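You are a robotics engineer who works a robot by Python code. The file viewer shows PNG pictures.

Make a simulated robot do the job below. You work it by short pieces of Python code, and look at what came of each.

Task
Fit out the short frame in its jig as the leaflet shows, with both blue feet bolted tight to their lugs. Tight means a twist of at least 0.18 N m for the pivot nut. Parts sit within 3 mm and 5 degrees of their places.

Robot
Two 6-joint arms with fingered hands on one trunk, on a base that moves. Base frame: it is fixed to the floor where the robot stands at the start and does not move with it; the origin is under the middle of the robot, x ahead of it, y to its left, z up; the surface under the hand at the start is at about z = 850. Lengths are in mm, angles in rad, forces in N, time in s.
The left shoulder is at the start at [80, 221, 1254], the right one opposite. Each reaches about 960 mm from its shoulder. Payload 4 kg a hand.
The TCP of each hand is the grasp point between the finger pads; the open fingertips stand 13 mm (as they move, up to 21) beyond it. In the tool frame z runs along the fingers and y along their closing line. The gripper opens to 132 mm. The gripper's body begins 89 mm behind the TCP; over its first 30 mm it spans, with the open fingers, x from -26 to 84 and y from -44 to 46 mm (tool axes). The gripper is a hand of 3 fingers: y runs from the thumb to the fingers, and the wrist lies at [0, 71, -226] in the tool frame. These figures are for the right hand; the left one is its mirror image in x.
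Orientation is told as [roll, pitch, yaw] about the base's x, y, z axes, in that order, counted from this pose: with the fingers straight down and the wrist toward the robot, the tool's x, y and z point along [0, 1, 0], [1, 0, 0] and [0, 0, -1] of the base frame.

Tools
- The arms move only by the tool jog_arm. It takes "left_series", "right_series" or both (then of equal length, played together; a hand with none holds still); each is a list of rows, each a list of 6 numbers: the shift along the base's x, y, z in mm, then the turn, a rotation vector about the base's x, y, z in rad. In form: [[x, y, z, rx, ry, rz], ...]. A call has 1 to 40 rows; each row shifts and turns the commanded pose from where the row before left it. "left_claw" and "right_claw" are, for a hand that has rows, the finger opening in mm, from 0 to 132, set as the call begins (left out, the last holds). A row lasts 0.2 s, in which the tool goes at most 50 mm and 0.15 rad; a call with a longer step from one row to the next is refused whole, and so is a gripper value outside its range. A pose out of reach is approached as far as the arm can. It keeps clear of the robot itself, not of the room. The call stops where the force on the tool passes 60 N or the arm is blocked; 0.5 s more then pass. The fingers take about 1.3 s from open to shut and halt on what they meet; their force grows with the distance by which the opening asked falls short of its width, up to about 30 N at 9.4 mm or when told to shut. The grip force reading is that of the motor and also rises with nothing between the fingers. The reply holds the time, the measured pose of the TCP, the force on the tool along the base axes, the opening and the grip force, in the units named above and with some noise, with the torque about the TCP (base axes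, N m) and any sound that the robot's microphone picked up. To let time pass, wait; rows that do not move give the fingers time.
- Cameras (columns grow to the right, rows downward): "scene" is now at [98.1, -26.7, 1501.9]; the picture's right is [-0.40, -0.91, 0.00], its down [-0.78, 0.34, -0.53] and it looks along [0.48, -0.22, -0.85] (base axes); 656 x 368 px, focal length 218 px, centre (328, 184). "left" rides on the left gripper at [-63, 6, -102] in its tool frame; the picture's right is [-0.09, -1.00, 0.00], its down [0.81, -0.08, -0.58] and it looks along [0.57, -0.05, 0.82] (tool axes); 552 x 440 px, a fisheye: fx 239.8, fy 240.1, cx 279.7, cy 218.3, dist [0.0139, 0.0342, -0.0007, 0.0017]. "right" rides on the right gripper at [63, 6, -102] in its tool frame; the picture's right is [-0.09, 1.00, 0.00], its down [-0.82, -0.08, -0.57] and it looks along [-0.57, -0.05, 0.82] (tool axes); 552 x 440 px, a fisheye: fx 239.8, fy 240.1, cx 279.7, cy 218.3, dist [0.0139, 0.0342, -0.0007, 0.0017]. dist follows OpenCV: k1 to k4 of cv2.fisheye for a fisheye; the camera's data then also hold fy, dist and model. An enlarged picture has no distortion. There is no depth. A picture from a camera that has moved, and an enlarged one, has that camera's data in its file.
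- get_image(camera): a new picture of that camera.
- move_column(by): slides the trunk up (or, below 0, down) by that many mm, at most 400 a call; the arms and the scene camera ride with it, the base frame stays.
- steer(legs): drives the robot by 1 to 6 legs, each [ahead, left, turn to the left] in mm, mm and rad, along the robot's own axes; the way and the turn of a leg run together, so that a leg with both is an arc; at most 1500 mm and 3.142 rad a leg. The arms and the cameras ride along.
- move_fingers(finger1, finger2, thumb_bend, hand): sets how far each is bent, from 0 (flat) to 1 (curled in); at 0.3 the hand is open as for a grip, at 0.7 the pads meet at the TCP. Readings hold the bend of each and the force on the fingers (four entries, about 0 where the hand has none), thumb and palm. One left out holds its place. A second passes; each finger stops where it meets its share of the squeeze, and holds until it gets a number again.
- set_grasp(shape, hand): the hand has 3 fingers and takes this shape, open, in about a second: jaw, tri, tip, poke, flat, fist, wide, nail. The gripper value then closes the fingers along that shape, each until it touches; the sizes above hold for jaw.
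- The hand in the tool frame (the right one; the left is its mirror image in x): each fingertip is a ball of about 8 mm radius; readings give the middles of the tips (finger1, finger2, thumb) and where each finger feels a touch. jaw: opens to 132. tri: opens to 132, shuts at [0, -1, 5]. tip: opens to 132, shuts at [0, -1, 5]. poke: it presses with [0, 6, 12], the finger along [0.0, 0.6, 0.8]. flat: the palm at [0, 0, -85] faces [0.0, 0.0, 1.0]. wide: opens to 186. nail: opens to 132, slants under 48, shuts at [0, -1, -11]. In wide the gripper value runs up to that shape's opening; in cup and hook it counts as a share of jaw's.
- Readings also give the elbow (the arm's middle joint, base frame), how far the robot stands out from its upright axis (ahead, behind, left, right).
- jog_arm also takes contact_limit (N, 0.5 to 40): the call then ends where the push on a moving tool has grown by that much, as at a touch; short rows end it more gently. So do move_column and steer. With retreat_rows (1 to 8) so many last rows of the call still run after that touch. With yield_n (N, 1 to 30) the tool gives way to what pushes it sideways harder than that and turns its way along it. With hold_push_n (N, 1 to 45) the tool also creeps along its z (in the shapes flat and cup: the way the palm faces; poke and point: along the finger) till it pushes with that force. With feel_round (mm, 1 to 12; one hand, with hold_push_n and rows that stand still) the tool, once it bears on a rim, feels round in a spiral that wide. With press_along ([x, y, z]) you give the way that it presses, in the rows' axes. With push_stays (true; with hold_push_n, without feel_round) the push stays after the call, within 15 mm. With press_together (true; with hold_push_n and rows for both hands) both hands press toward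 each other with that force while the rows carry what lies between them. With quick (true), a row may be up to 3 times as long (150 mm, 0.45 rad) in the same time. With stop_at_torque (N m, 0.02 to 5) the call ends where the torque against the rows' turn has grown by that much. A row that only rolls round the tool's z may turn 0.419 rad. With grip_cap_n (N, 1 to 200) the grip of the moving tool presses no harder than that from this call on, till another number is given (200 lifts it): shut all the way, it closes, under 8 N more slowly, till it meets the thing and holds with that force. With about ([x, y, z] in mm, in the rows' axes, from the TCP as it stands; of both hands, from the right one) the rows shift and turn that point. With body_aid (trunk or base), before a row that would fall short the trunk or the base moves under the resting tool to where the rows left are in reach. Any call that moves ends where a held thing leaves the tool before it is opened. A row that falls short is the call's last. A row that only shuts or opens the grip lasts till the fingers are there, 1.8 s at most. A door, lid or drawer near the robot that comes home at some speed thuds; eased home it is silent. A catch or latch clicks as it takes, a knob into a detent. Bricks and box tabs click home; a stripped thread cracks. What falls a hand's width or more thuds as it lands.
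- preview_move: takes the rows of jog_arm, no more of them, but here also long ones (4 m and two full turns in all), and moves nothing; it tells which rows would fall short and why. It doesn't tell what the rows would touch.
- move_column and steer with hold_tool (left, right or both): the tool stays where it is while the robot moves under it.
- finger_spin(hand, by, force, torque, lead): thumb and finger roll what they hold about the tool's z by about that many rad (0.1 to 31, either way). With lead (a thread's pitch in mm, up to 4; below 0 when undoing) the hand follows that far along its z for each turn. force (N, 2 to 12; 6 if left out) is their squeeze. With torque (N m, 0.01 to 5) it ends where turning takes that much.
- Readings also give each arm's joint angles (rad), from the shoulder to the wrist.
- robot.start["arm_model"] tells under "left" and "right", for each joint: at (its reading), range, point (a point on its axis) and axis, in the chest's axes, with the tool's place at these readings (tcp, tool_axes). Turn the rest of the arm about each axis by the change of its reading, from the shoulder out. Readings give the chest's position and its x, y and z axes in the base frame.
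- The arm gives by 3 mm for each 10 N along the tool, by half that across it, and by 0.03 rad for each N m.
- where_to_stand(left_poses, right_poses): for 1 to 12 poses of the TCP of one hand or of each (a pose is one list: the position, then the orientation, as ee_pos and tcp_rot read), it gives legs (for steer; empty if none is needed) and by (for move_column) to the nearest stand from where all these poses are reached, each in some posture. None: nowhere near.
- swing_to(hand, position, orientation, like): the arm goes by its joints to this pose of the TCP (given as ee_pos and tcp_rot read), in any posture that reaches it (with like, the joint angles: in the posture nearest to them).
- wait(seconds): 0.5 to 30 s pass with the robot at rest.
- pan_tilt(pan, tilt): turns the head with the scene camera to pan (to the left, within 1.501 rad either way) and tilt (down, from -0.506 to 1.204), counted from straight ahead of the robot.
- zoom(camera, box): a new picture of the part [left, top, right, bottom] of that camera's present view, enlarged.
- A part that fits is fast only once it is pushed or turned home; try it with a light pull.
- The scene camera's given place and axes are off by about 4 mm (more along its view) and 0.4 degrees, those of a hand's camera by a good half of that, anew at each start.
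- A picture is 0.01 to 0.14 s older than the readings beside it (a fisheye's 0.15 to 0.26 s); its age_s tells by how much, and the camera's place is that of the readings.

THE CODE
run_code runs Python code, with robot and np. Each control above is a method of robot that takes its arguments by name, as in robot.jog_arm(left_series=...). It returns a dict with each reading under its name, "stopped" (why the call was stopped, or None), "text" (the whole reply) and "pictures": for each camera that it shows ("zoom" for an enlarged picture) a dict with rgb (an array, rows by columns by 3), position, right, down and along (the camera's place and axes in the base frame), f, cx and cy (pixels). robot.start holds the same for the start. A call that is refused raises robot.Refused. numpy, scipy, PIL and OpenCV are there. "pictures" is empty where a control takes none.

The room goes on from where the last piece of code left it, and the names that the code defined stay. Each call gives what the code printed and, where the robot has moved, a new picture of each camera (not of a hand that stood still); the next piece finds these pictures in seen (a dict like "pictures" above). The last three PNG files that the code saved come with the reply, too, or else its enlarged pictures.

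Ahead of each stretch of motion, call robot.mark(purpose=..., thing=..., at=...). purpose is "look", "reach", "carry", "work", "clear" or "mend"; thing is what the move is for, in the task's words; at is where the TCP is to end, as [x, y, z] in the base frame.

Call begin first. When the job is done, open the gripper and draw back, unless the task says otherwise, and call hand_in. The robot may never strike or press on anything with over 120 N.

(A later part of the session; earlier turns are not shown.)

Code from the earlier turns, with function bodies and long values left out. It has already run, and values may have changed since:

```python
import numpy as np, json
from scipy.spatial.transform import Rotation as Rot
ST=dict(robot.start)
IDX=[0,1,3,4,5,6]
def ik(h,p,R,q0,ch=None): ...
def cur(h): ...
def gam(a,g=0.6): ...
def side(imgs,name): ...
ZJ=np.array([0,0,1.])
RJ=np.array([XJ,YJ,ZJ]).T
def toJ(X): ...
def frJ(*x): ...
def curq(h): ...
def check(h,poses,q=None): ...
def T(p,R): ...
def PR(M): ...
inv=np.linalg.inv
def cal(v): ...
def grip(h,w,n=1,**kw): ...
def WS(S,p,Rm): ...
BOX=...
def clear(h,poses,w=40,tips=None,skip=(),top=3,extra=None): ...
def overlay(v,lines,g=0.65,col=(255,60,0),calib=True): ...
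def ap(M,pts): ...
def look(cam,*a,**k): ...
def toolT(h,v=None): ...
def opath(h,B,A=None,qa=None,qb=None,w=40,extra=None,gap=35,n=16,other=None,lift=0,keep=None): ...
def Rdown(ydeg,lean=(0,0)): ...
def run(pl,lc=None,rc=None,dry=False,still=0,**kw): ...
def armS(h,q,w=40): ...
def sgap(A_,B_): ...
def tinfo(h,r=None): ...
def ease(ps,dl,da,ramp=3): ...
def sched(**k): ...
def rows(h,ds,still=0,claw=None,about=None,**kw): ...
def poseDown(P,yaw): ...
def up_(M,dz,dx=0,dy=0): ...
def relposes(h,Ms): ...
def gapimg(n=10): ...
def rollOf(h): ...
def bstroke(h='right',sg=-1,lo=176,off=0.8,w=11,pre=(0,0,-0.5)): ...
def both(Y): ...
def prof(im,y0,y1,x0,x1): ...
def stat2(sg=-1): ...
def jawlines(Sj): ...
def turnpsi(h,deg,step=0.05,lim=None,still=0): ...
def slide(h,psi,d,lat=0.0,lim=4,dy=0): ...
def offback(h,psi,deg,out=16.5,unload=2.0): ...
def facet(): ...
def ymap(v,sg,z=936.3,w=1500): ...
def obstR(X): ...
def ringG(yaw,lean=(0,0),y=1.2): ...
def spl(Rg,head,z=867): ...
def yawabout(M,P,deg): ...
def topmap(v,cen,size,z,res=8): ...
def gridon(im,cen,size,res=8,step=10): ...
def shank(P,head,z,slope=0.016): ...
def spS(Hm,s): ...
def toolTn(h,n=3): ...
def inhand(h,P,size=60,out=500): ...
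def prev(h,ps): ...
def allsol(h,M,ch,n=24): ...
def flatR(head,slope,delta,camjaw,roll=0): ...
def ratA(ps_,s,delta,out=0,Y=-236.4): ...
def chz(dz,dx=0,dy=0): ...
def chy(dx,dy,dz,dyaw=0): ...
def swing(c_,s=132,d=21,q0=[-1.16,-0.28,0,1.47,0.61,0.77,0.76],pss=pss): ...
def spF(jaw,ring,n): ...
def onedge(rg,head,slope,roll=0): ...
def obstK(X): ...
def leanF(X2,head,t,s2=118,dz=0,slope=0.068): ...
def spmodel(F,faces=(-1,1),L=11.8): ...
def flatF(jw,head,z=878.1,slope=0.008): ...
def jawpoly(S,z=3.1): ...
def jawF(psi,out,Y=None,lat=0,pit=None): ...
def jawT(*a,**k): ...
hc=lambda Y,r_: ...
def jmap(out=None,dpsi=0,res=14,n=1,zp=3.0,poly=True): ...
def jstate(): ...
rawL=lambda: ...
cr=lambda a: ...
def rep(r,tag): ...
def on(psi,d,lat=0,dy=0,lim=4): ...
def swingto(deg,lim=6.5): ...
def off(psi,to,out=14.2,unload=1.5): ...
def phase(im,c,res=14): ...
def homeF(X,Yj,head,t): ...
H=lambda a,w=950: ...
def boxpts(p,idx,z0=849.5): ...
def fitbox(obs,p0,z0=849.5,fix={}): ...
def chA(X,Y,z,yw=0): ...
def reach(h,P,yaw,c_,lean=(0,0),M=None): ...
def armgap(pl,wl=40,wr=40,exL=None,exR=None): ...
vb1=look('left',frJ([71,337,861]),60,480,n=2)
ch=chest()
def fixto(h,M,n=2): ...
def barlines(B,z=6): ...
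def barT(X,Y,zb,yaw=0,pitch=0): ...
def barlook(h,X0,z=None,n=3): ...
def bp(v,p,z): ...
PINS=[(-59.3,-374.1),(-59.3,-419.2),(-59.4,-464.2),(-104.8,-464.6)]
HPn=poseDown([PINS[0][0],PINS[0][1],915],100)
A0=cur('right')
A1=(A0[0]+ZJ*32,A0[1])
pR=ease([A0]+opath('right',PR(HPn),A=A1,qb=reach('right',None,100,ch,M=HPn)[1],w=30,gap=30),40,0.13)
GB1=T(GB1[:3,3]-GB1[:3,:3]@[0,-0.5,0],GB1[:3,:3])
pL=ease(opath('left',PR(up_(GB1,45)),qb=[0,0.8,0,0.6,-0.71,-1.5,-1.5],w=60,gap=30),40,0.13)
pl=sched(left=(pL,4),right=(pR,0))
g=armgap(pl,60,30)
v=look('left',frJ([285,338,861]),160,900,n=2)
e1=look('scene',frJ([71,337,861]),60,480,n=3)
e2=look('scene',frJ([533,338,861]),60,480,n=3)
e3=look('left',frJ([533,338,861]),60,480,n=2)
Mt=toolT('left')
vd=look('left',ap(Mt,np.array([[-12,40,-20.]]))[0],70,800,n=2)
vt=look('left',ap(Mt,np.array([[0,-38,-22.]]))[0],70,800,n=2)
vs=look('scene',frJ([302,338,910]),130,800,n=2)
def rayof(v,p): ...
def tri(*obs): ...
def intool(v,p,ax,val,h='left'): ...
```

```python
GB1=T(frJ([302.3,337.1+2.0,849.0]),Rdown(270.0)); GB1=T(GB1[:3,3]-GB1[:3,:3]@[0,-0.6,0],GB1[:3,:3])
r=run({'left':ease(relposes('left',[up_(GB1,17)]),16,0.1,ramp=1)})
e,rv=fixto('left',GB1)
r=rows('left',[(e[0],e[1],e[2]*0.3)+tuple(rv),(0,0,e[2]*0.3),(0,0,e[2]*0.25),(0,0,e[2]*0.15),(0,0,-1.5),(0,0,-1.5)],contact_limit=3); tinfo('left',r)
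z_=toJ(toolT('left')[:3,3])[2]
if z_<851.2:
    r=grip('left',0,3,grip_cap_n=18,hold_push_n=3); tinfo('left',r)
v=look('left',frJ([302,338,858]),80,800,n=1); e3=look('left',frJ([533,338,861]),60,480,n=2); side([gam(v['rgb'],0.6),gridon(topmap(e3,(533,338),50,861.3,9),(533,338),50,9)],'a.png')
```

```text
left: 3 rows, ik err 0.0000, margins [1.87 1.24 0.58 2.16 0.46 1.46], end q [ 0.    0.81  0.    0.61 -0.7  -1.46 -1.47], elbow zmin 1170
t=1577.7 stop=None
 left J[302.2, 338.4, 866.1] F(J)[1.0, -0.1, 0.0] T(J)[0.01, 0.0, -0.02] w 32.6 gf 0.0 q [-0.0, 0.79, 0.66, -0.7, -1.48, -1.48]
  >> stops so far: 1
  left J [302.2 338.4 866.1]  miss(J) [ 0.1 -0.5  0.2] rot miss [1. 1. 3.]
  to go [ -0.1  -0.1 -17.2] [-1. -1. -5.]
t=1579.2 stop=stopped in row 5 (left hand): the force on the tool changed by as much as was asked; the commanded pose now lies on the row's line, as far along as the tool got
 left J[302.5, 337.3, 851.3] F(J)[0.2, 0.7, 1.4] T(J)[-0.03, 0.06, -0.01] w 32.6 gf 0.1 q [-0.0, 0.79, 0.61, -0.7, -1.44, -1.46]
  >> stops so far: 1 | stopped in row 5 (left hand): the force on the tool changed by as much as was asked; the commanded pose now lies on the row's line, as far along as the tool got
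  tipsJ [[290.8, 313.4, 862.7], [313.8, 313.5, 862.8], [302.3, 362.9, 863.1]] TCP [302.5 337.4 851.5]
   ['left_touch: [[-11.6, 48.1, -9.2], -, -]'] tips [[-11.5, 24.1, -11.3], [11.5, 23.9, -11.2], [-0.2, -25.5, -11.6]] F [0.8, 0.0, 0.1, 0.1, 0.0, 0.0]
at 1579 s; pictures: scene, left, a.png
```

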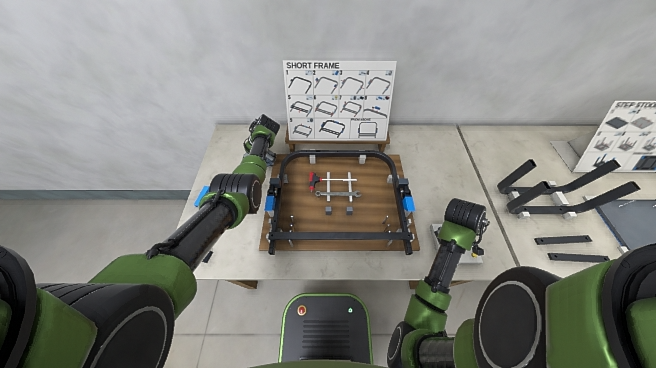

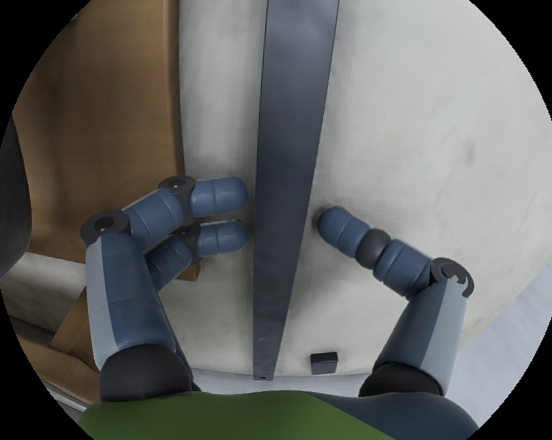

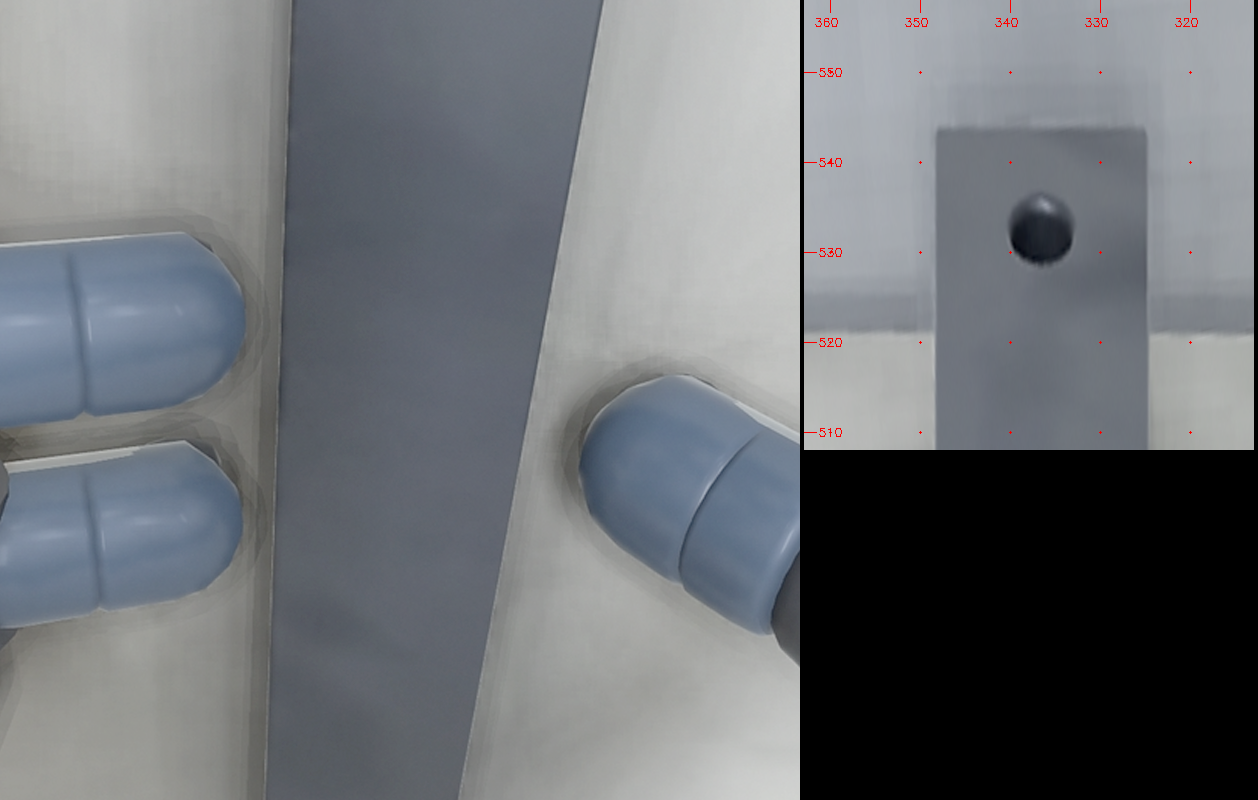

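```python
r=rows('left',[(0,3,0.3),(0,3,-0.3),(0,1.5,-1.2),(0,0,-1.2),(0,0,-1.2)],contact_limit=3.5); tinfo('left',r)
z_=toJ(toolT('left')[:3,3])[2]
if z_<850.0:
    r=grip('left',0,3,grip_cap_n=18,hold_push_n=3); tinfo('left',r)
v=look('left',frJ([302,345,858]),80,800,n=1); e3=look('left',frJ([533,345,861]),60,480,n=2); side([gam(v['rgb'],0.6),gridon(topmap(e3,(533,345),50,861.3,9),(533,345),50,9)],'a.png')
```

```text
t=1580.8 stop=None
 left J[303.1, 346.2, 849.5] F(J)[-2.3, -0.7, 1.0] T(J)[-0.03, 0.02, 0.02] w 32.6 gf 0.0 q [0.01, 0.81, 0.57, -0.71, -1.41, -1.45]
  >> stops so far: 1
  tipsJ [[291.5, 322.3, 860.3], [314.5, 322.4, 860.3], [303.0, 371.8, 860.7]] TCP [303.1 346.3 849.1]
   ['left_touch: [[-12.2, 16.5, -10.9], -, [-3.4, -25.8, -0.9]]'] tips [[-11.5, 24.1, -11.3], [11.5, 23.9, -11.2], [-0.2, -25.5, -11.6]] F [0.6, 0.3, 0.0, 0.0, 1.2, 0.0]
t=1583.2 stop=None
 left J[303.6, 346.9, 846.4] F(J)[-2.0, 0.6, 3.3] T(J)[-0.11, -0.01, 0.01] w 22.5 gf 18.3 q [0.01, 0.82, 0.54, -0.71, -1.4, -1.44]
  >> stops so far: 1
  tips [[-12.1, 20.8, -12.6], [11.2, 21.1, -11.6], [0.3, -14.4, -14.0]] forces [7.8, 7.0, 0.0, 0.1, 15.2, 0.0]
  tipsJ [[291.3, 325.6, 858.9], [314.6, 325.1, 858.1], [303.9, 360.7, 860.3]] TCP [303.6 346.2 846.4]
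   ['left_touch: [[-11.7, 15.2, -12.2], [10.4, 16.0, -11.7], [-0.5, -7.3, -14.5]]'] tips [[-12.1, 20.8, -12.6], [11.2, 21.1, -11.6], [0.3, -14.4, -14.0]] F [7.8, 7.0, 0.0, 0.1, 15.2, 0.0]
at 1583 s; pictures: scene, left, a.png
```

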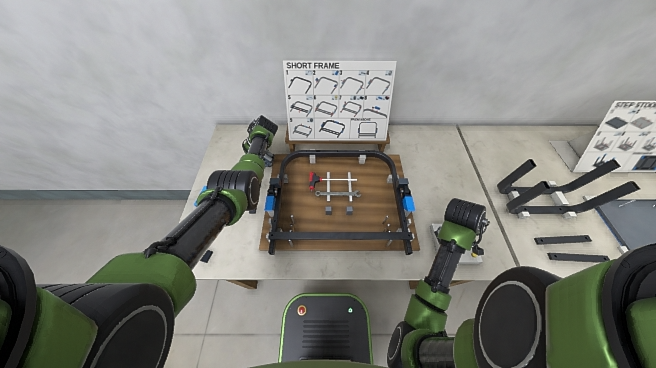

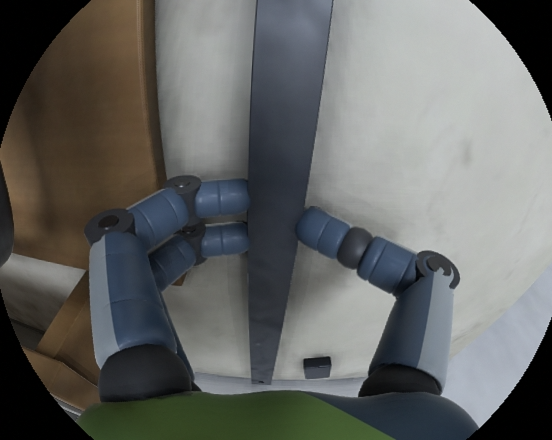

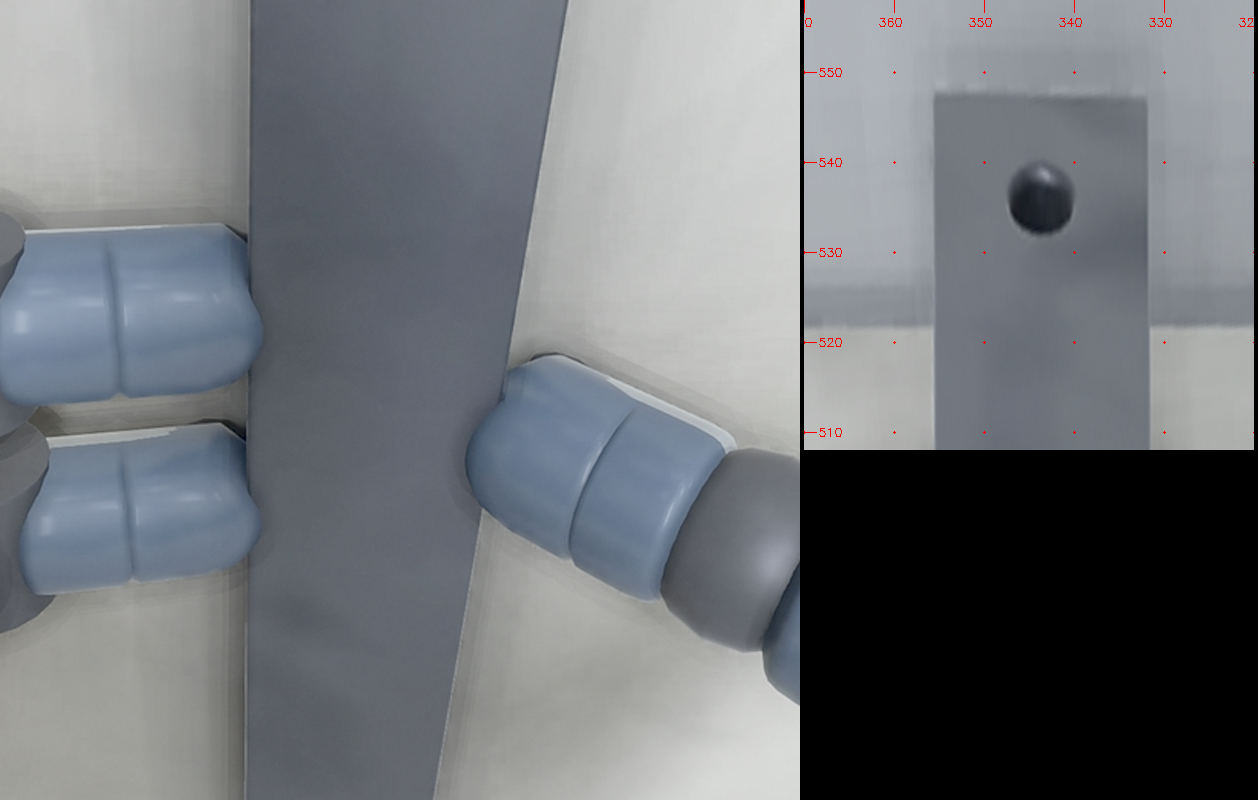

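```python
robot.mark(purpose='carry',thing='far cross bar',at=frJ([0,0,921]).round().tolist())
Mt=toolTn('left',2); BAR0=T(frJ([302.5,342.7,855.3]),RJ@Rot.from_euler('z',90.2,degrees=True).as_matrix()); B_t=inv(Mt)@BAR0
BS=np.array([np.r_[ap(B_t,np.array([[x,y,0]]))[0],6.5] for y in np.linspace(-237,237,33) for x in(-6,6)]); BS2=np.array([np.r_[ap(B_t,np.array([[0,y,0]]))[0],12] for y in np.linspace(-232,232,15)])
oth=armS('right',curq('right')); A1=up_(Mt,30,-6,3)
pth=opath('left',PR(barT(0,0,965)),A=PR(A1),qb=[-0.81,0.1,0,2.1,-0.48,-1.66,-2.51],w=22,extra=BS2,gap=30,other=oth,n=18)
ps=ease([PR(up_(Mt,13))]+pth+[PR(barT(0,0,938))],26,0.07,ramp=4); print(len(ps)); clear('left',ps[3:-3],w=20,extra=BS,top=5,skip=('table',))
q=curq('left')
for i,(p,R_) in enumerate(ps):
    q,e=ik('left',p,R_,q); Bn=T(p,R_)@B_t
    if i%2==0: print(toJ(p).round(),[toJ(x).round().tolist() for x in ap(Bn,np.array([[0,242.,-6],[0,-242,-6]]))],q[IDX].round(2))
r=rows('left',[(0,0,3),(0,0,5),(0,0,6)],still=3); print(r['left_fingertips'],r['left_finger forces'],r.get('left_mean force'))
Bn=toolTn('left',2)@B_t
side([overlay(look('left',ap(Bn,np.array([[0,-230.,6]]))[0],70,480,n=2),barlines(Bn)),gam(look('left',ap(Bn,np.array([[0,0,0.]]))[0],80,480,n=1)['rgb'],0.6)],'a.png')
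```

```text
38
 clear left [('leaflet', (4.8, 9, 53)), ('footR', (20.1, 31, 54)), ('footL', (21.6, 31, 118)), ('blockL', (29.1, 20, 28)), ('bar2', (29.8, 31, 14))]
[304. 346. 859.] [[61.0, 342.0, 862.0], [544.0, 344.0, 862.0]] [ 0.01  0.81  0.58 -0.7  -1.42 -1.47]
[298. 349. 875.] [[55.0, 345.0, 878.0], [539.0, 346.0, 878.0]] [ 0.02  0.76  0.73 -0.7  -1.49 -1.53]
[279. 356. 891.] [[37.0, 359.0, 907.0], [520.0, 347.0, 882.0]] [ 0.05  0.71  0.88 -0.63 -1.57 -1.68]
[250. 365. 912.] [[10.0, 386.0, 941.0], [488.0, 337.0, 890.0]] [ 0.11  0.65  1.06 -0.53 -1.67 -1.88]
[222. 370. 931.] [[-14.0, 418.0, 966.0], [455.0, 318.0, 904.0]] [ 0.15  0.59  1.22 -0.45 -1.74 -2.06]
[196. 372. 948.] [[-32.0, 448.0, 983.0], [421.0, 291.0, 921.0]] [ 0.18  0.54  1.36 -0.38 -1.79 -2.22]
[174. 369. 962.] [[-42.0, 478.0, 993.0], [386.0, 256.0, 939.0]] [ 0.2   0.49  1.47 -0.31 -1.83 -2.37]
[157. 362. 972.] [[-42.0, 500.0, 998.0], [352.0, 222.0, 954.0]] [ 0.2   0.46  1.56 -0.26 -1.85 -2.49]
[141. 352. 980.] [[-37.0, 516.0, 1002.0], [316.0, 187.0, 967.0]] [ 0.19  0.42  1.64 -0.22 -1.87 -2.61]
[128. 337. 987.] [[-27.0, 523.0, 1005.0], [279.0, 149.0, 977.0]] [ 0.16  0.39  1.72 -0.19 -1.88 -2.7 ]
[117. 315. 992.] [[-12.0, 520.0, 1008.0], [242.0, 109.0, 984.0]] [ 0.11  0.35  1.8  -0.17 -1.89 -2.78]
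[105. 283. 995.] [[4.0, 503.0, 1012.0], [202.0, 62.0, 987.0]] [ 0.03  0.3   1.88 -0.17 -1.89 -2.83]
[ 91. 236. 996.] [[18.0, 467.0, 1015.0], [160.0, 6.0, 985.0]] [-0.1   0.26  1.95 -0.19 -1.88 -2.85]
[ 77. 188. 993.] [[24.0, 424.0, 1015.0], [125.0, -48.0, 978.0]] [-0.24  0.22  2.   -0.24 -1.85 -2.82]
[ 60. 136. 987.] [[22.0, 375.0, 1011.0], [92.0, -102.0, 971.0]] [-0.39  0.17  2.03 -0.3  -1.81 -2.76]
[ 42.  89. 981.] [[15.0, 330.0, 1003.0], [63.0, -151.0, 965.0]] [-0.54  0.14  2.05 -0.37 -1.75 -2.68]
[ 23.  43. 973.] [[7.0, 285.0, 988.0], [32.0, -198.0, 963.0]] [-0.68  0.1   2.06 -0.43 -1.68 -2.59]
[  5.   1. 963.] [[0.0, 244.0, 966.0], [2.0, -240.0, 965.0]] [-0.79  0.07  2.06 -0.46 -1.6  -2.49]
[  4.  -1. 939.] [[-0.0, 242.0, 942.0], [0.0, -242.0, 942.0]] [-0.8   0.04  2.02 -0.47 -1.53 -2.46]
t=1584.4 stop=None
 left J[303.8, 346.3, 858.3] F(J)[-0.3, 0.2, -2.7] T(J)[-0.03, 0.01, 0.03] w 21.0 gf 18.1 q [0.01, 0.78, 0.65, -0.7, -1.45, -1.48]
  >> stops so far: 1
[[-12.2, 21.7, -10.9], [12.1, 21.8, -10.9], [-0.4, -15.4, -13.3]] [6.8, 6.9, 0.1, 0.0, 13.6, 0.0] [-0.24, 0.11, -1.75]
at 1584 s; pictures: scene, left, a.png
```

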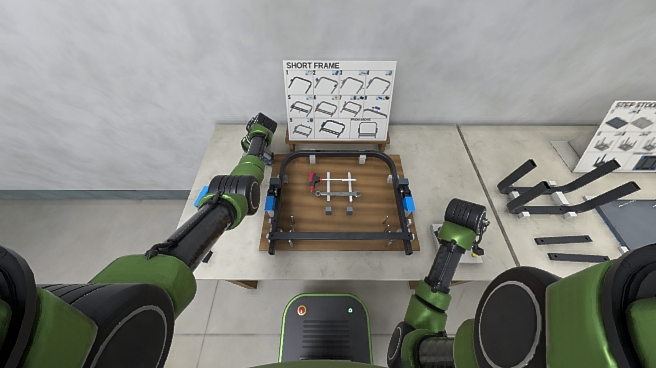

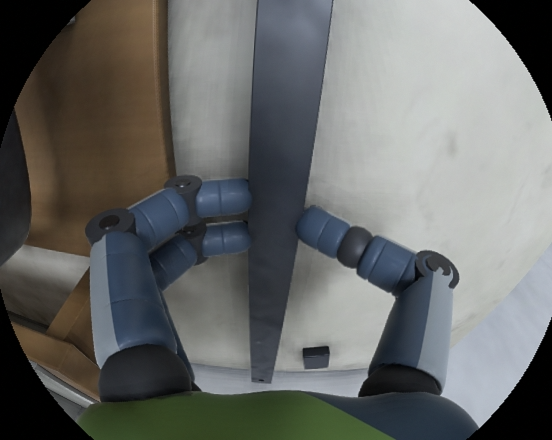

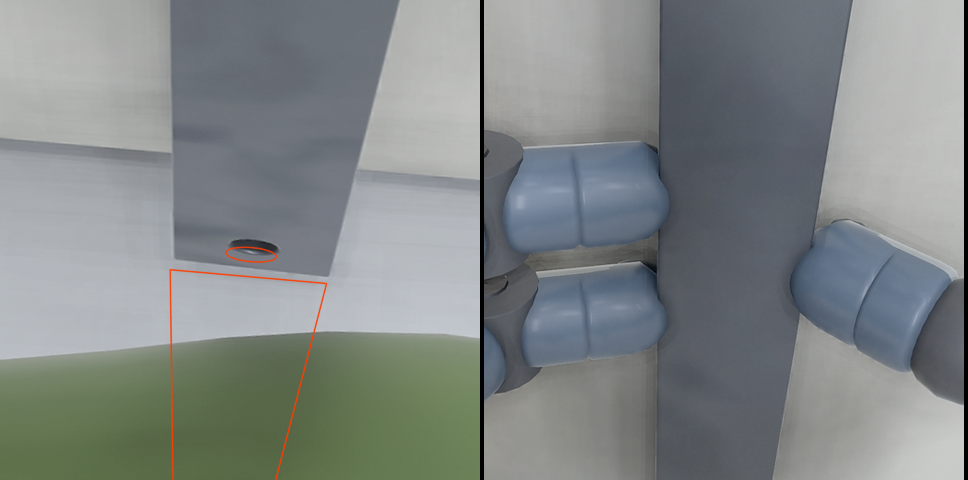

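```python
from scipy.interpolate import CubicSpline, PchipInterpolator
def spline_wp(W,n=80):
    W=np.array(W,float); d=np.r_[0,np.cumsum(np.linalg.norm(np.diff(W*[1,1,1,4],axis=0),axis=1))]; return PchipInterpolator(d/d[-1],W)(np.linspace(0,1,n))
Bn=toolTn('left',2)@B_t; b0=toJ(Bn[:3,3])
W=spline_wp([[b0[0],b0[1],b0[2]-6,90.2],[280,347,900,90.2],[175,352,955,88],[120,330,973,72],[82,245,976,47],[40,125,976,20],[6,20,970,3],[0,0,956,0],[0,0,938,0]])
ps=ease(relposes('left',[barT(*w) for w in W[1:]]),30,0.075,ramp=4); print(len(ps)); m=clear('left',ps[3:-3],w=20,extra=BS,top=5,skip=('table',)); ok=check('left',ps)
g=min(sgap(WS(BS,p,R_),np.vstack([armS('right',curq('right'))])) for p,R_ in ps); print('gap right',g)
if m>12 and ok:
    r=run({'left':ps},still=2); print(r['left_fingertips'],r['left_finger forces'])
    side(barlook('left',0),'a.png')
```

```text
32
 clear left [('footL', (8.4, 13, 0)), ('earL', (11.2, 12, 14)), ('lugL', (12.8, 12, 14)), ('blockL', (16.8, 11, 77)), ('footR', (22.3, 25, 54))]
 left: 31 rows, ik err 0.0000, margins [1.06 0.47 0.41 2.14 0.16 0.52], end q [-0.8   0.04  0.    2.01 -0.47 -1.52 -2.45], elbow zmin 1037
gap right 82.28900656022114
at 1584 s; pictures: none, as the robot has not moved
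```

```python
W=spline_wp([[b0[0],b0[1],b0[2]-6,90.2],[280,347,900,90.2],[175,352,960,88],[120,330,984,72],[82,245,988,47],[40,125,982,20],[6,20,971,3],[0,0,956,0],[0,0,938,0]])
ps=ease(relposes('left',[barT(*w) for w in W[1:]]),30,0.075,ramp=4); m=clear('left',ps[3:-3],w=20,extra=BS,top=5,skip=('table',)); ok=check('left',ps)
if m>12 and ok:
    r=run({'left':ps},still=2); print(r['left_fingertips'],r['left_finger forces'])
    side(barlook('left',0),'a.png')
```

```text
clear left [('footL', (20.3, 13, 0)), ('footR', (22.6, 25, 54)), ('earL', (23.0, 12, 14)), ('lugL', (24.5, 12, 14)), ('blockL', (28.5, 11, 77))]
 left: 31 rows, ik err 0.0000, margins [1.06 0.48 0.39 2.14 0.15 0.51], end q [-0.8   0.04  0.    2.01 -0.47 -1.52 -2.45], elbow zmin 1037
 left: 31 rows, ik err 0.0000, margins [1.06 0.48 0.39 2.14 0.15 0.51], end q [-0.8   0.04  0.    2.01 -0.47 -1.52 -2.45], elbow zmin 1037
t=1591.1 stop=None
 left J[2.6, -2.1, 936.2] F(J)[1.0, 0.2, -2.5] T(J)[0.0, -0.01, 0.01] w 20.6 gf 17.9 q [-0.81, 0.04, 2.01, -0.47, -1.53, -2.45]
  >> stops so far: 1
  left J [  2.6  -2.1 936.2]  miss(J) [-1.  -0.9  1.2] rot miss [ 2.  5. -0.]
[[-12.2, 21.7, -10.9], [11.7, 20.2, -11.0], [-0.4, -15.4, -13.3]] [6.5, 6.7, 0.1, 0.1, 13.2, 0.0]
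bar model centre [ -0.5  -1.1 945.1] yaw [0.01 0.27 0.02]
at 1591 s; pictures: scene, left, a.png
```

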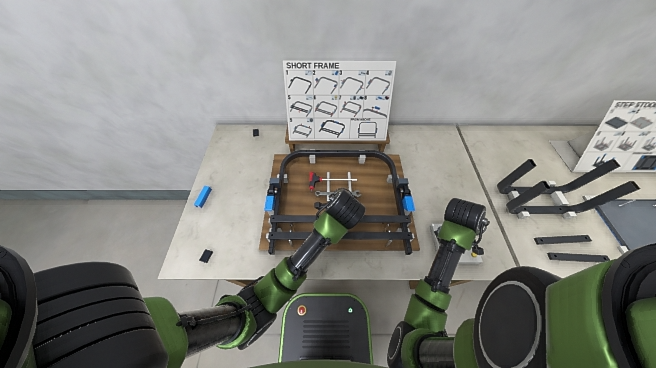

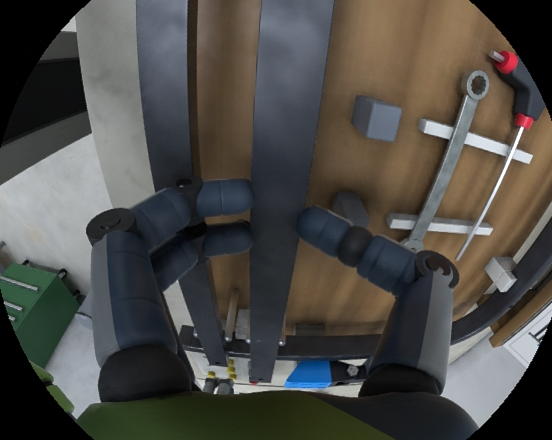

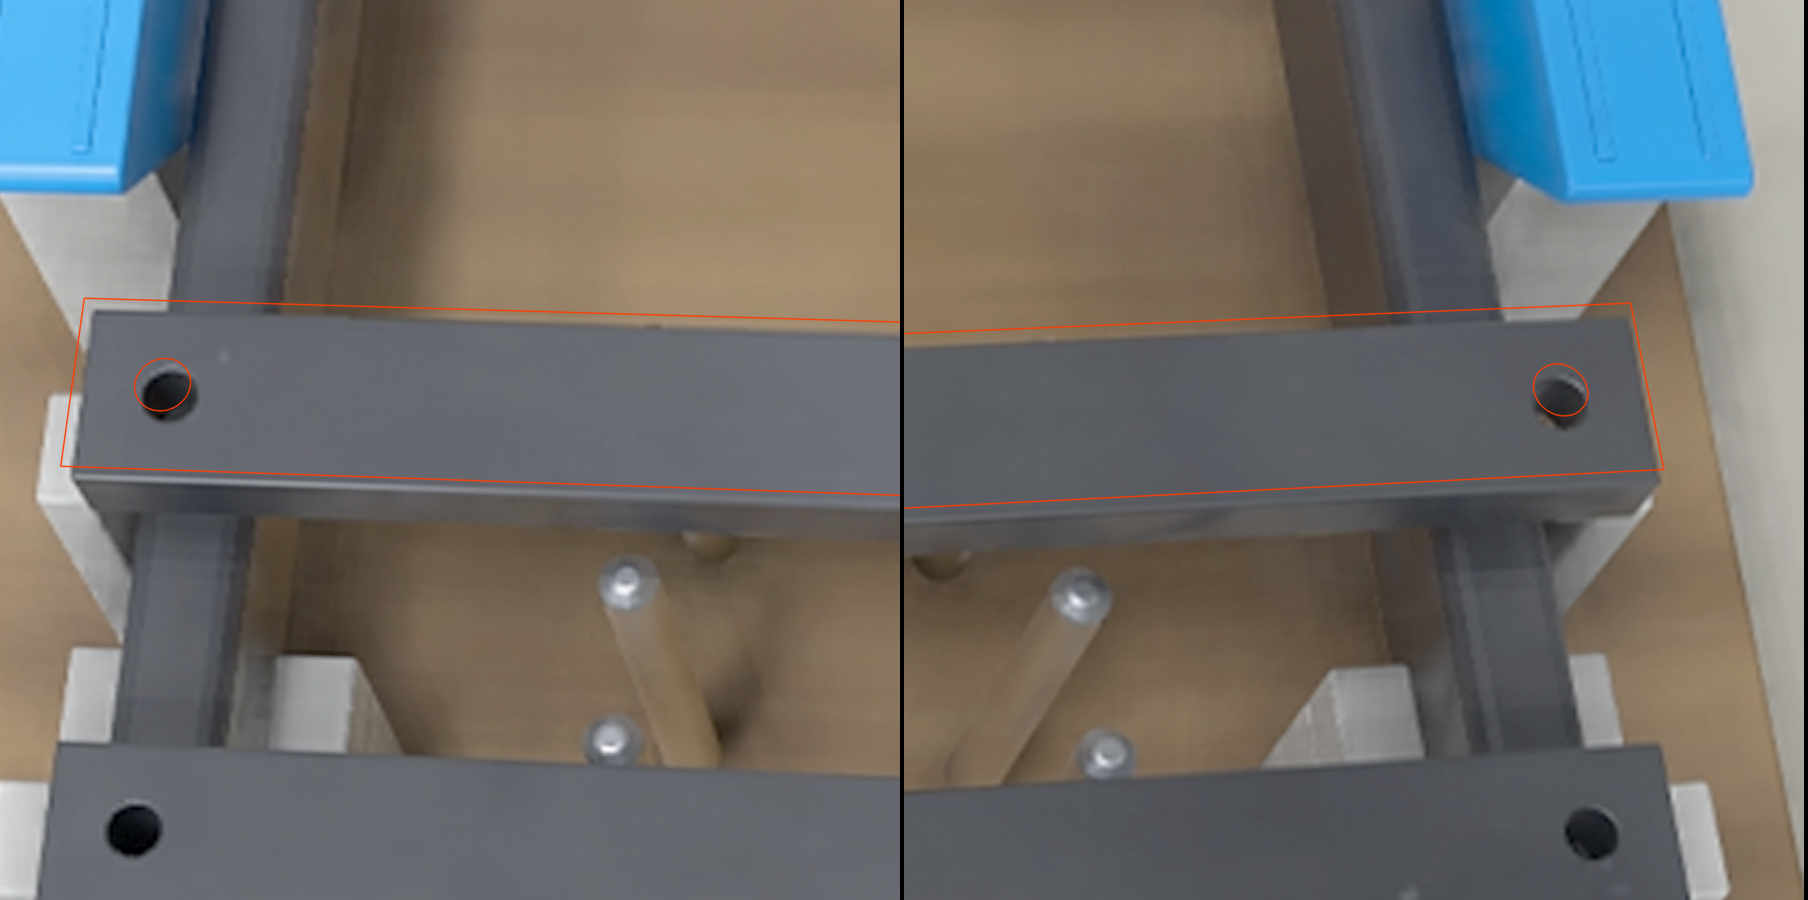

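```python
vl=look('scene',frJ([0,205,932]),120,900,n=1); vr=look('scene',frJ([0,-205,932]),120,900,n=1)
for z in(948,949.5,951): print(z,'bar holes',bp(vl,(168,393),z),bp(vr,(656,400),z))
print('bar2 holes',bp(vl,(134,830),934),bp(vr,(687,833),934),'pins',bp(vl,(627,580),929),bp(vr,(176,592),929))
B_t=B_t@T([-0.9,-0.2,-1.5],np.eye(3)); Bn=toolTn('left',2)@B_t; bc=ap(Bn,np.array([[0,0,-6.]]))[0]; print('bottom centre',toJ(bc).round(1))
d=np.array([-0.1,1.7,927.6])-toJ(bc); print(d.round(1)); a=np.radians(9)
r=rows('left',[(d[0]*0.5,d[1]*0.5,-0.5,0,a*0.3,0),(d[0]*0.5,d[1]*0.5,-1,0,a*0.4,0),(0,0,-1.5,0,a*0.3,0),(0,0,(d[2]+3)*0.4),(0,0,(d[2]+3)*0.35),(0,0,(d[2]+3)*0.25)],about=bc,still=2,contact_limit=2.5); print(r['left_finger forces'],r.get('left_mean force'))
side(barlook('left',0,n=2),'a.png')
```

```text
948 bar holes [ -0.4 229.5 948. ] [  -0.5 -232.5  948. ]
949.5 bar holes [ -1.  229.1 949.5] [  -1.2 -231.9  949.5]
951 bar holes [ -1.7 228.7 951. ] [  -1.8 -231.3  951. ]
bar2 holes [-55.6 230.1 934. ] [ -55.4 -231.   934. ] pins [-16.6 170.2 929. ] [ -16.3 -169.7  929. ]
bottom centre [ -1.5  -1.3 937.6]
[  1.4   3.  -10. ]
t=1592.9 stop=None
 left J[2.4, 0.7, 925.7] F(J)[-1.1, 0.8, -2.4] T(J)[0.04, -0.05, 0.02] w 20.6 gf 18.1 q [-0.74, 0.1, 1.93, -0.34, -1.61, -2.5]
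  >> stops so far: 1
[6.8, 6.6, 0.1, 0.0, 13.3, 0.0] [-0.56, 0.08, -2.3]
bar model centre [ -0.6   1.7 933.5] yaw [ 0.17  9.23 -0.02]
at 1593 s; pictures: scene, left, a.png
```

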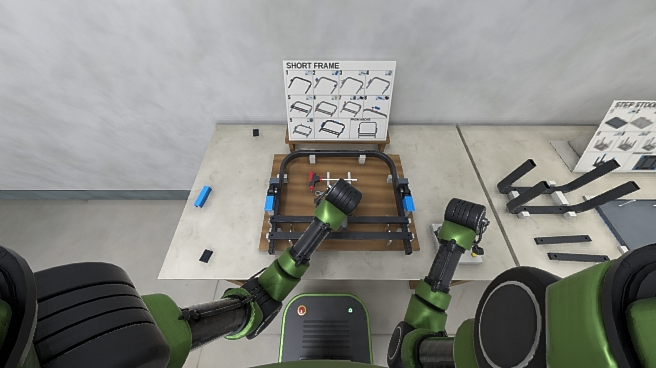

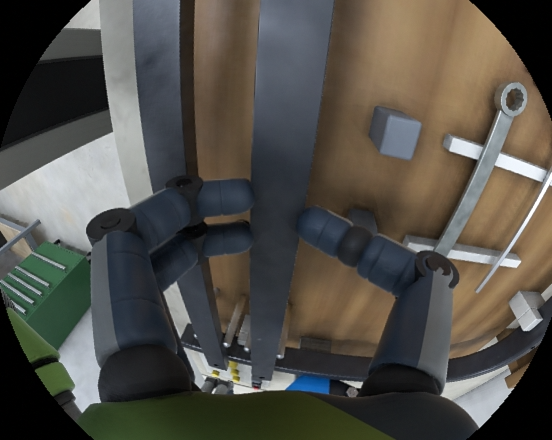

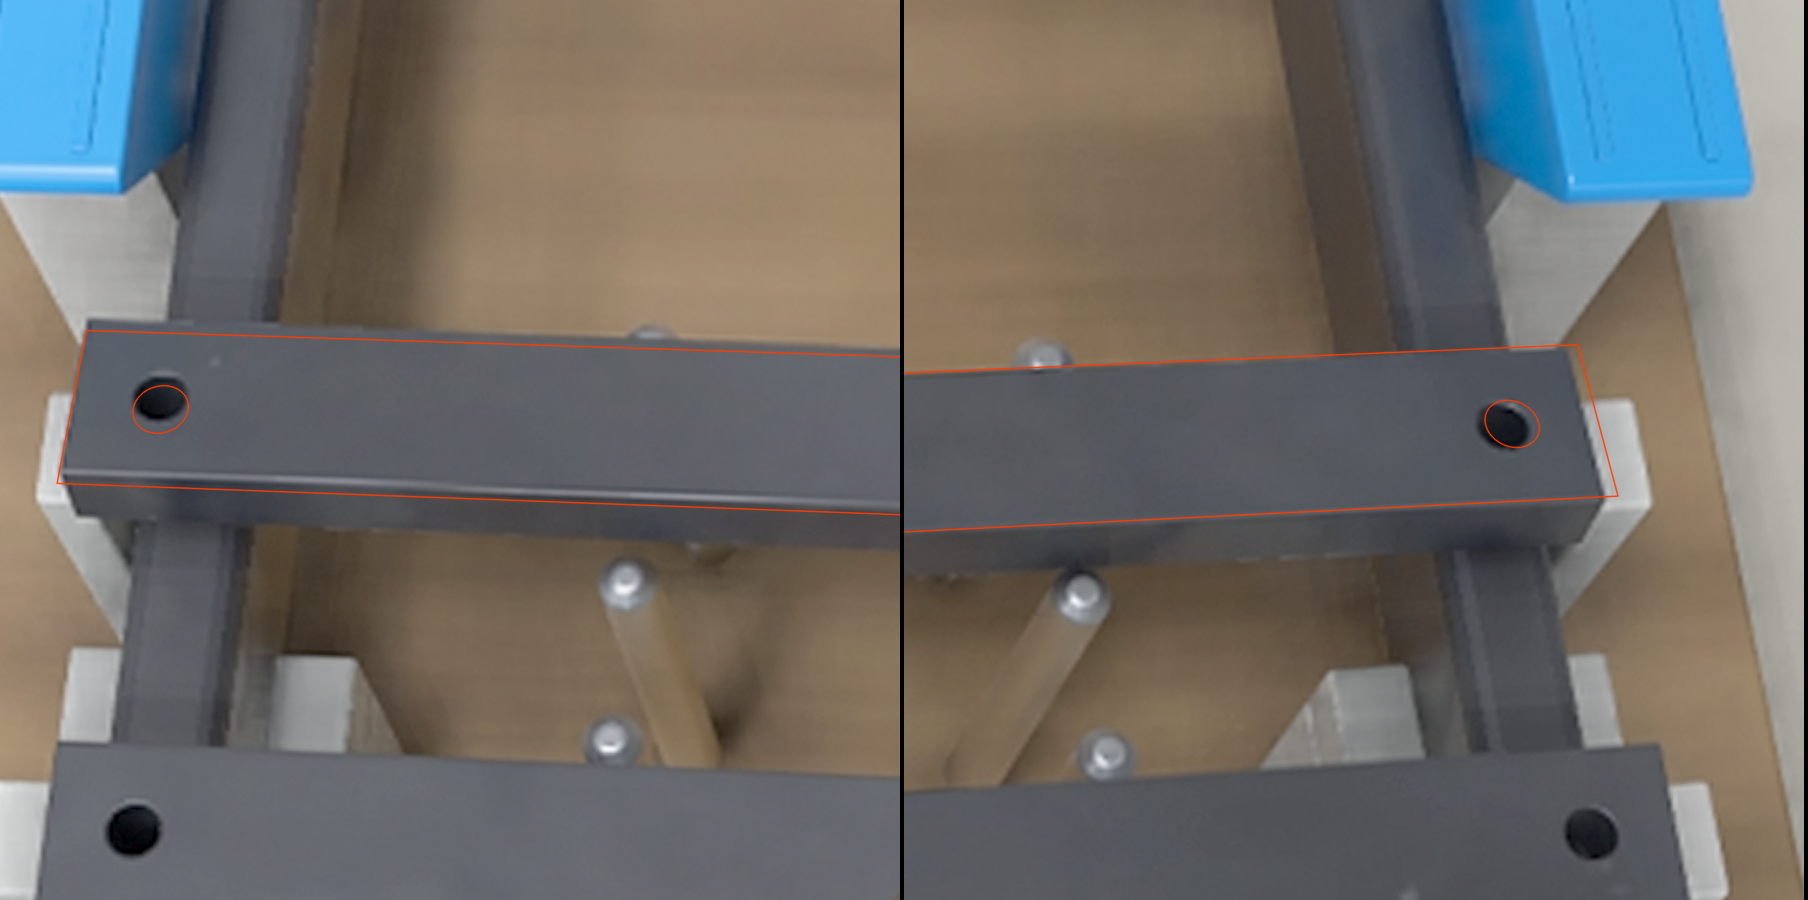

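```python
r=rows('left',[(0.3,-0.6,-0.6),(0.2,-0.7,-0.3),(0,-0.7,-0.3),(0,-0.6,-0.5),(0,0,-1.0),(0,0,-0.9),(0,0,-0.7)],still=2,contact_limit=4); print(r['left_finger forces'],r.get('left_mean force')); tinfo('left',r)
side(barlook('left',0,n=2),'a.png')
```

```text
t=1594.3 stop=stopped in row 5 (left hand): the force on the tool changed by as much as was asked; the commanded pose now lies on the row's line, as far along as the tool got
 left J[2.1, -0.2, 926.9] F(J)[-1.1, 1.7, 0.0] T(J)[-0.04, -0.06, 0.01] w 20.3 gf 17.9 q [-0.74, 0.1, 1.93, -0.34, -1.61, -2.5]
  >> stops so far: 1 | stopped in row 5 (left hand): the force on the tool changed by as much as was asked; the commanded pose now lies on the row's line, as far along as the tool got
[7.3, 7.0, 0.0, 0.0, 13.5, 0.0] None
  tipsJ [[-15.6, 12.1, 940.4], [-15.6, -11.5, 940.4], [20.0, 0.2, 936.8]] TCP [  2.7  -0.1 926.2]
   ['left_touch: [[-11.9, 15.0, -12.0], [10.2, 15.1, -11.5], [-0.2, -8.3, -13.4]]'] tips [[-11.9, 20.5, -11.1], [11.7, 20.2, -11.0], [-0.4, -15.4, -13.3]] F [7.3, 7.0, 0.0, 0.0, 13.5, 0.0]
bar model centre [ -0.5   0.8 934.3] yaw [ 0.09  9.22 -0.09]
at 1594 s; pictures: scene, a.png
```

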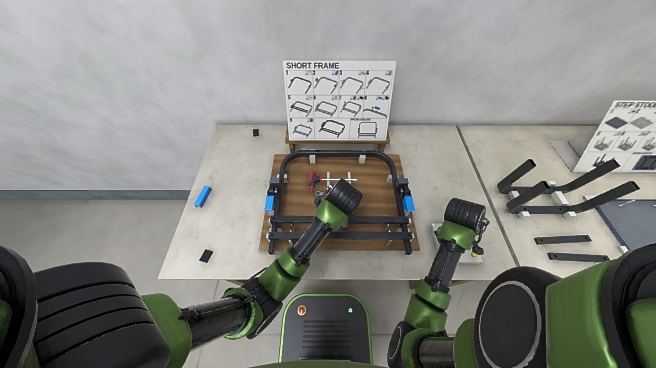

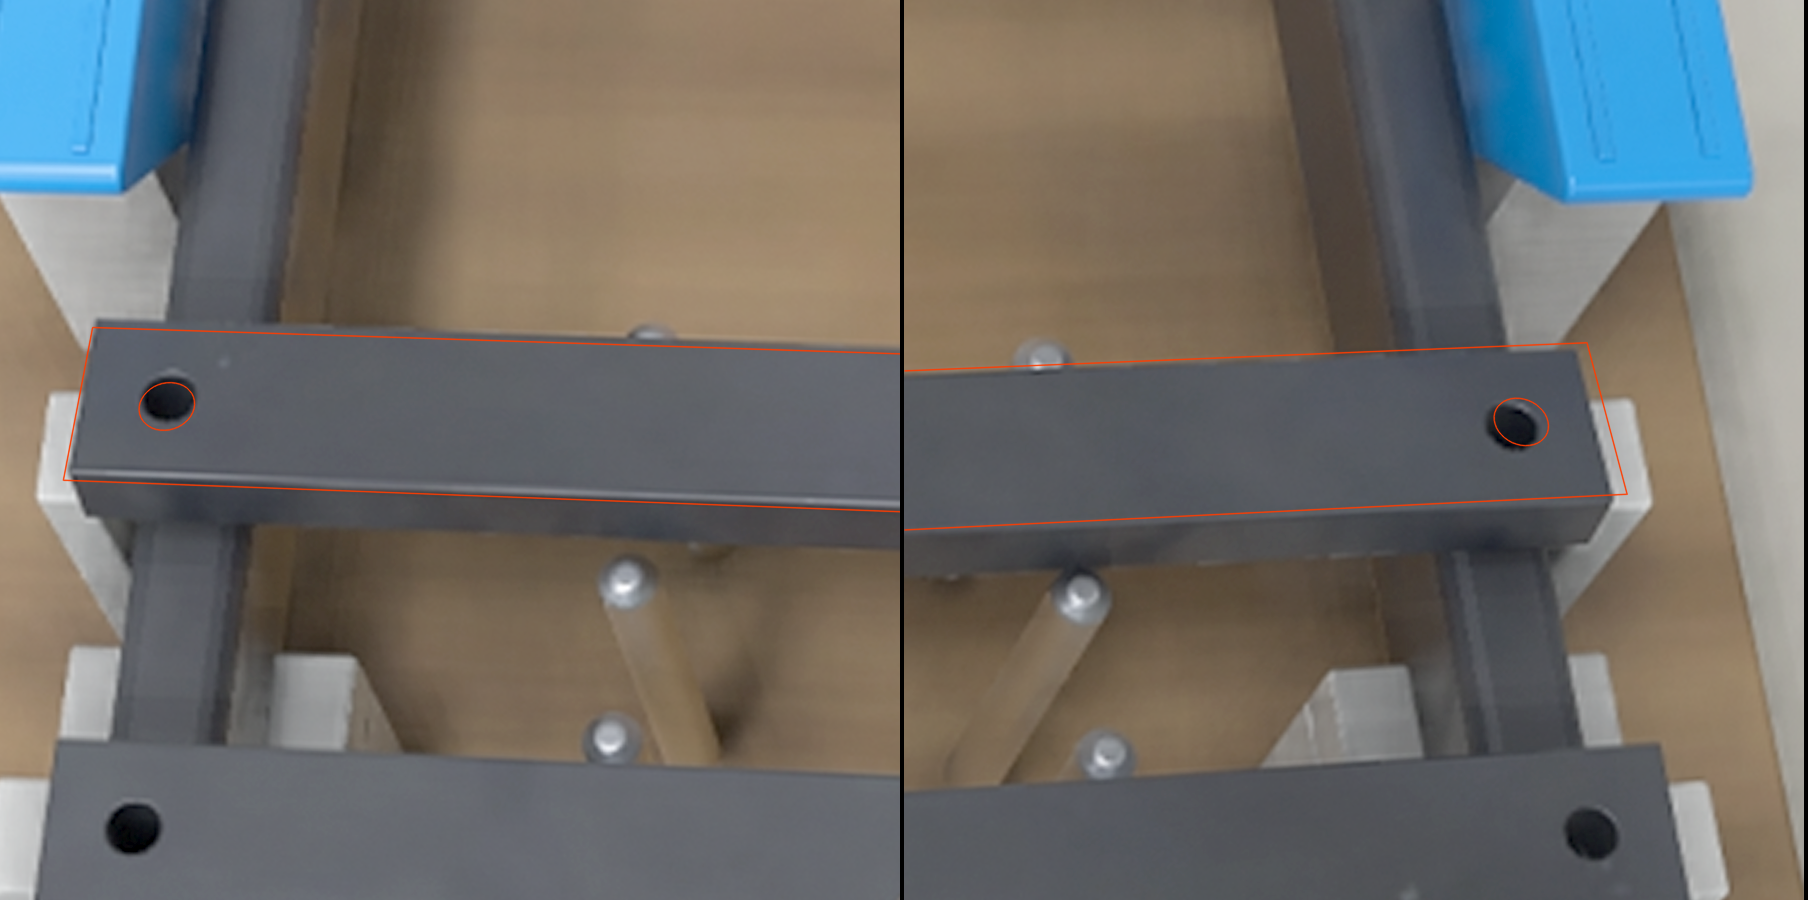

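```python
import inspect
robot.mark(purpose="carry", thing="far bar", at=frJ([2.5,-1.4,923.5]).tolist())
print(toJ(toolTn('left',3)[:3,3]))
r=rows('left',[(0,-0.5,0.8),(0,-0.7,0.2),(0,-0.2,0)],still=1)
print(RJ.T@r['left_contact_force'], toJ(cur('left')[0]))
side(barlook('left',0),'a.png')
```

```text
[  2.66  -0.09 926.2 ]
t=1595.2 stop=None
 left J[3.7, -0.3, 926.4] F(J)[-0.2, 3.1, -3.0] T(J)[-0.04, -0.02, 0.0] w 20.5 gf 17.6 q [-0.74, 0.1, 1.93, -0.34, -1.61, -2.49]
  >> stops so far: 1
[-0.24  3.1  -3.  ] [  3.66  -0.27 926.4 ]
bar model centre [  0.4   0.2 934.3] yaw [ 0.07  9.26 -0.02]
at 1595 s; pictures: scene, a.png
```

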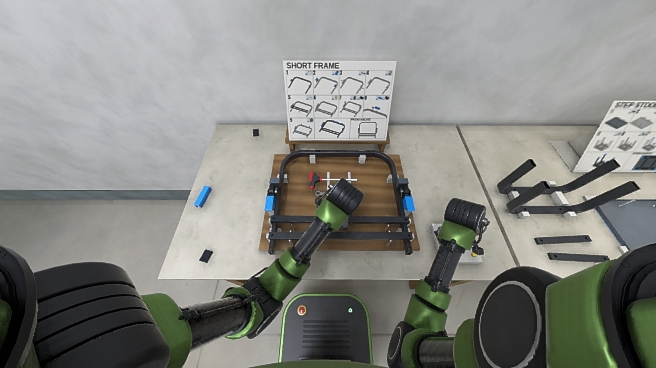

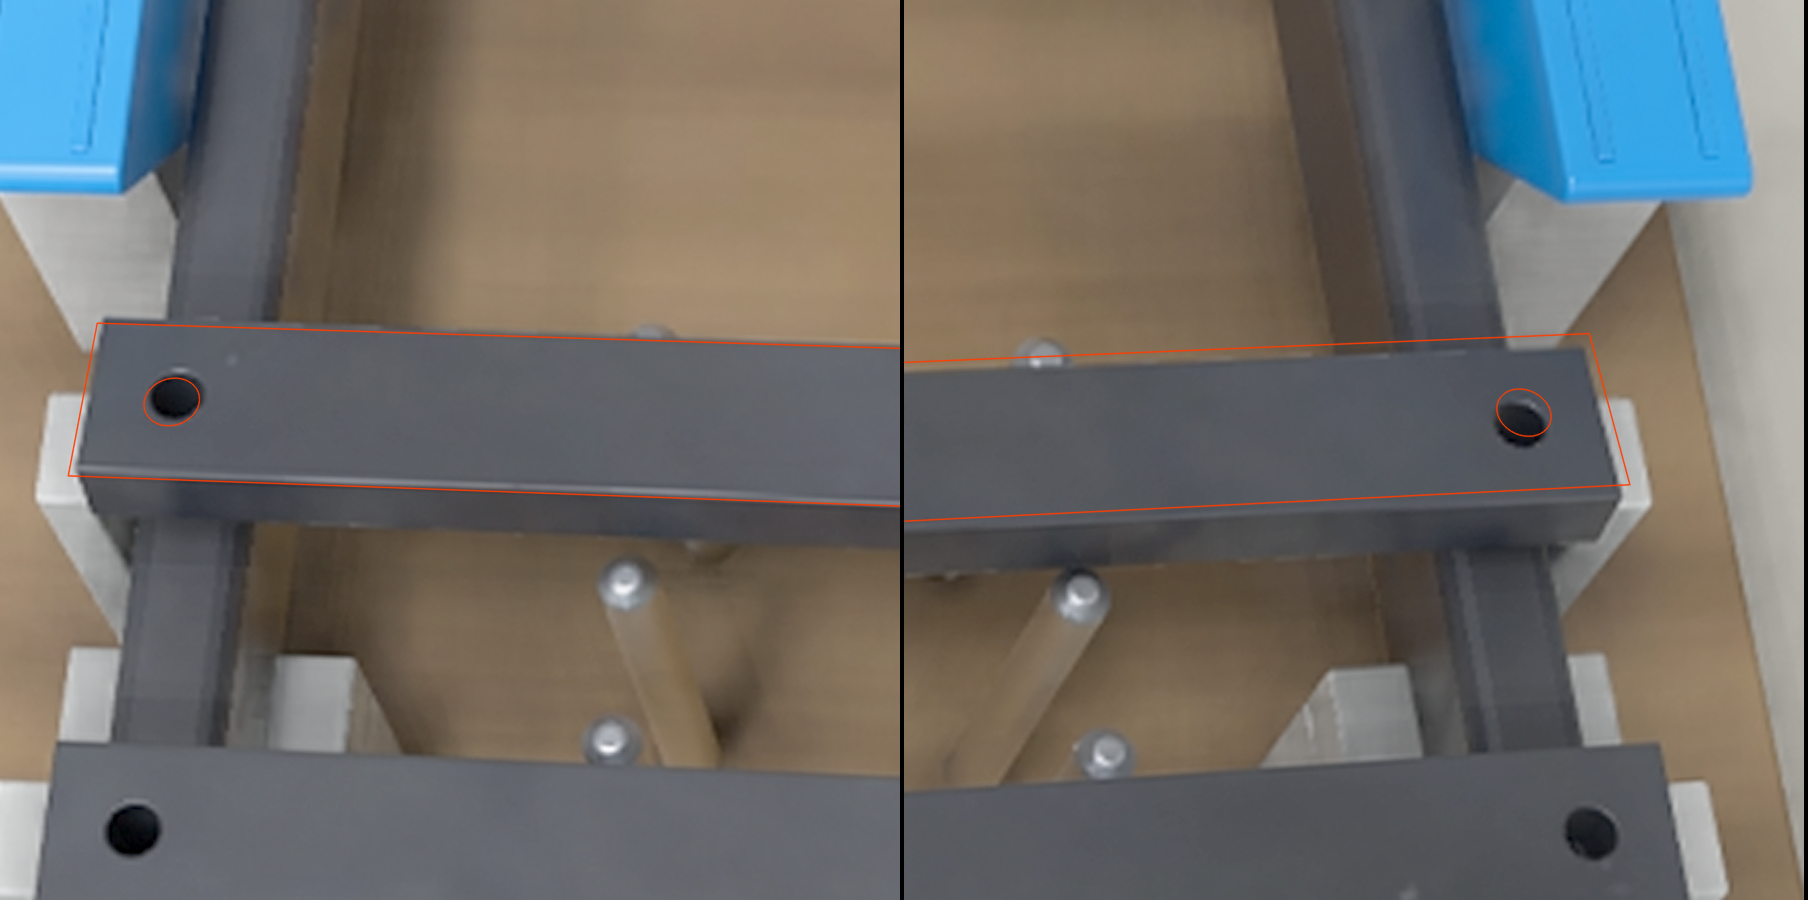

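```python
r=rows('left',[(0,0,-1.3)]*3,still=1,contact_limit=7)
print(RJ.T@r['left_contact_force'], toJ(cur('left')[0]), RJ.T@r['left_contact_torque'] if 'left_contact_torque' in r else r.keys())
side(barlook('left',0),'a.png')
```

```text
t=1596.2 stop=None
 left J[3.3, -1.1, 924.1] F(J)[-3.1, 3.8, -0.9] T(J)[-0.06, -0.06, 0.02] w 20.5 gf 18.1 q [-0.74, 0.1, 1.92, -0.34, -1.61, -2.49]
  >> stops so far: 1
[-3.07  3.8  -0.9 ] [  3.28  -1.13 924.1 ] dict_keys(['stopped', 'text', 'time_s', 'left_ee_pos', 'left_tcp_rot', 'left_contact_force', 'left_torque', 'left_width', 'left_finger_force', 'left_shape', 'left_bend', 'left_finger forces', 'left_fingertips', 'left_touch', 'left_joint angles', 'left_elbow', 'right_ee_pos', 'right_tcp_rot', 'right_contact_force', 'right_torque', 'right_width', 'right_finger_force', 'right_shape', 'right_bend', 'right_finger forces', 'right_fingertips', 'right_joint angles', 'right_elbow', "left joints allow a turn about the tool's z of", 'trunk travel left (down, up)', 'robot x, y, heading', 'stands out', 'chest position', 'chest axes', 'head pan, tilt', 'stops so far', 'pictures'])
bar model centre [  0.1  -0.1 931.8] yaw [ 0.03  9.37 -0.09]
at 1596 s; pictures: scene, a.png
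```

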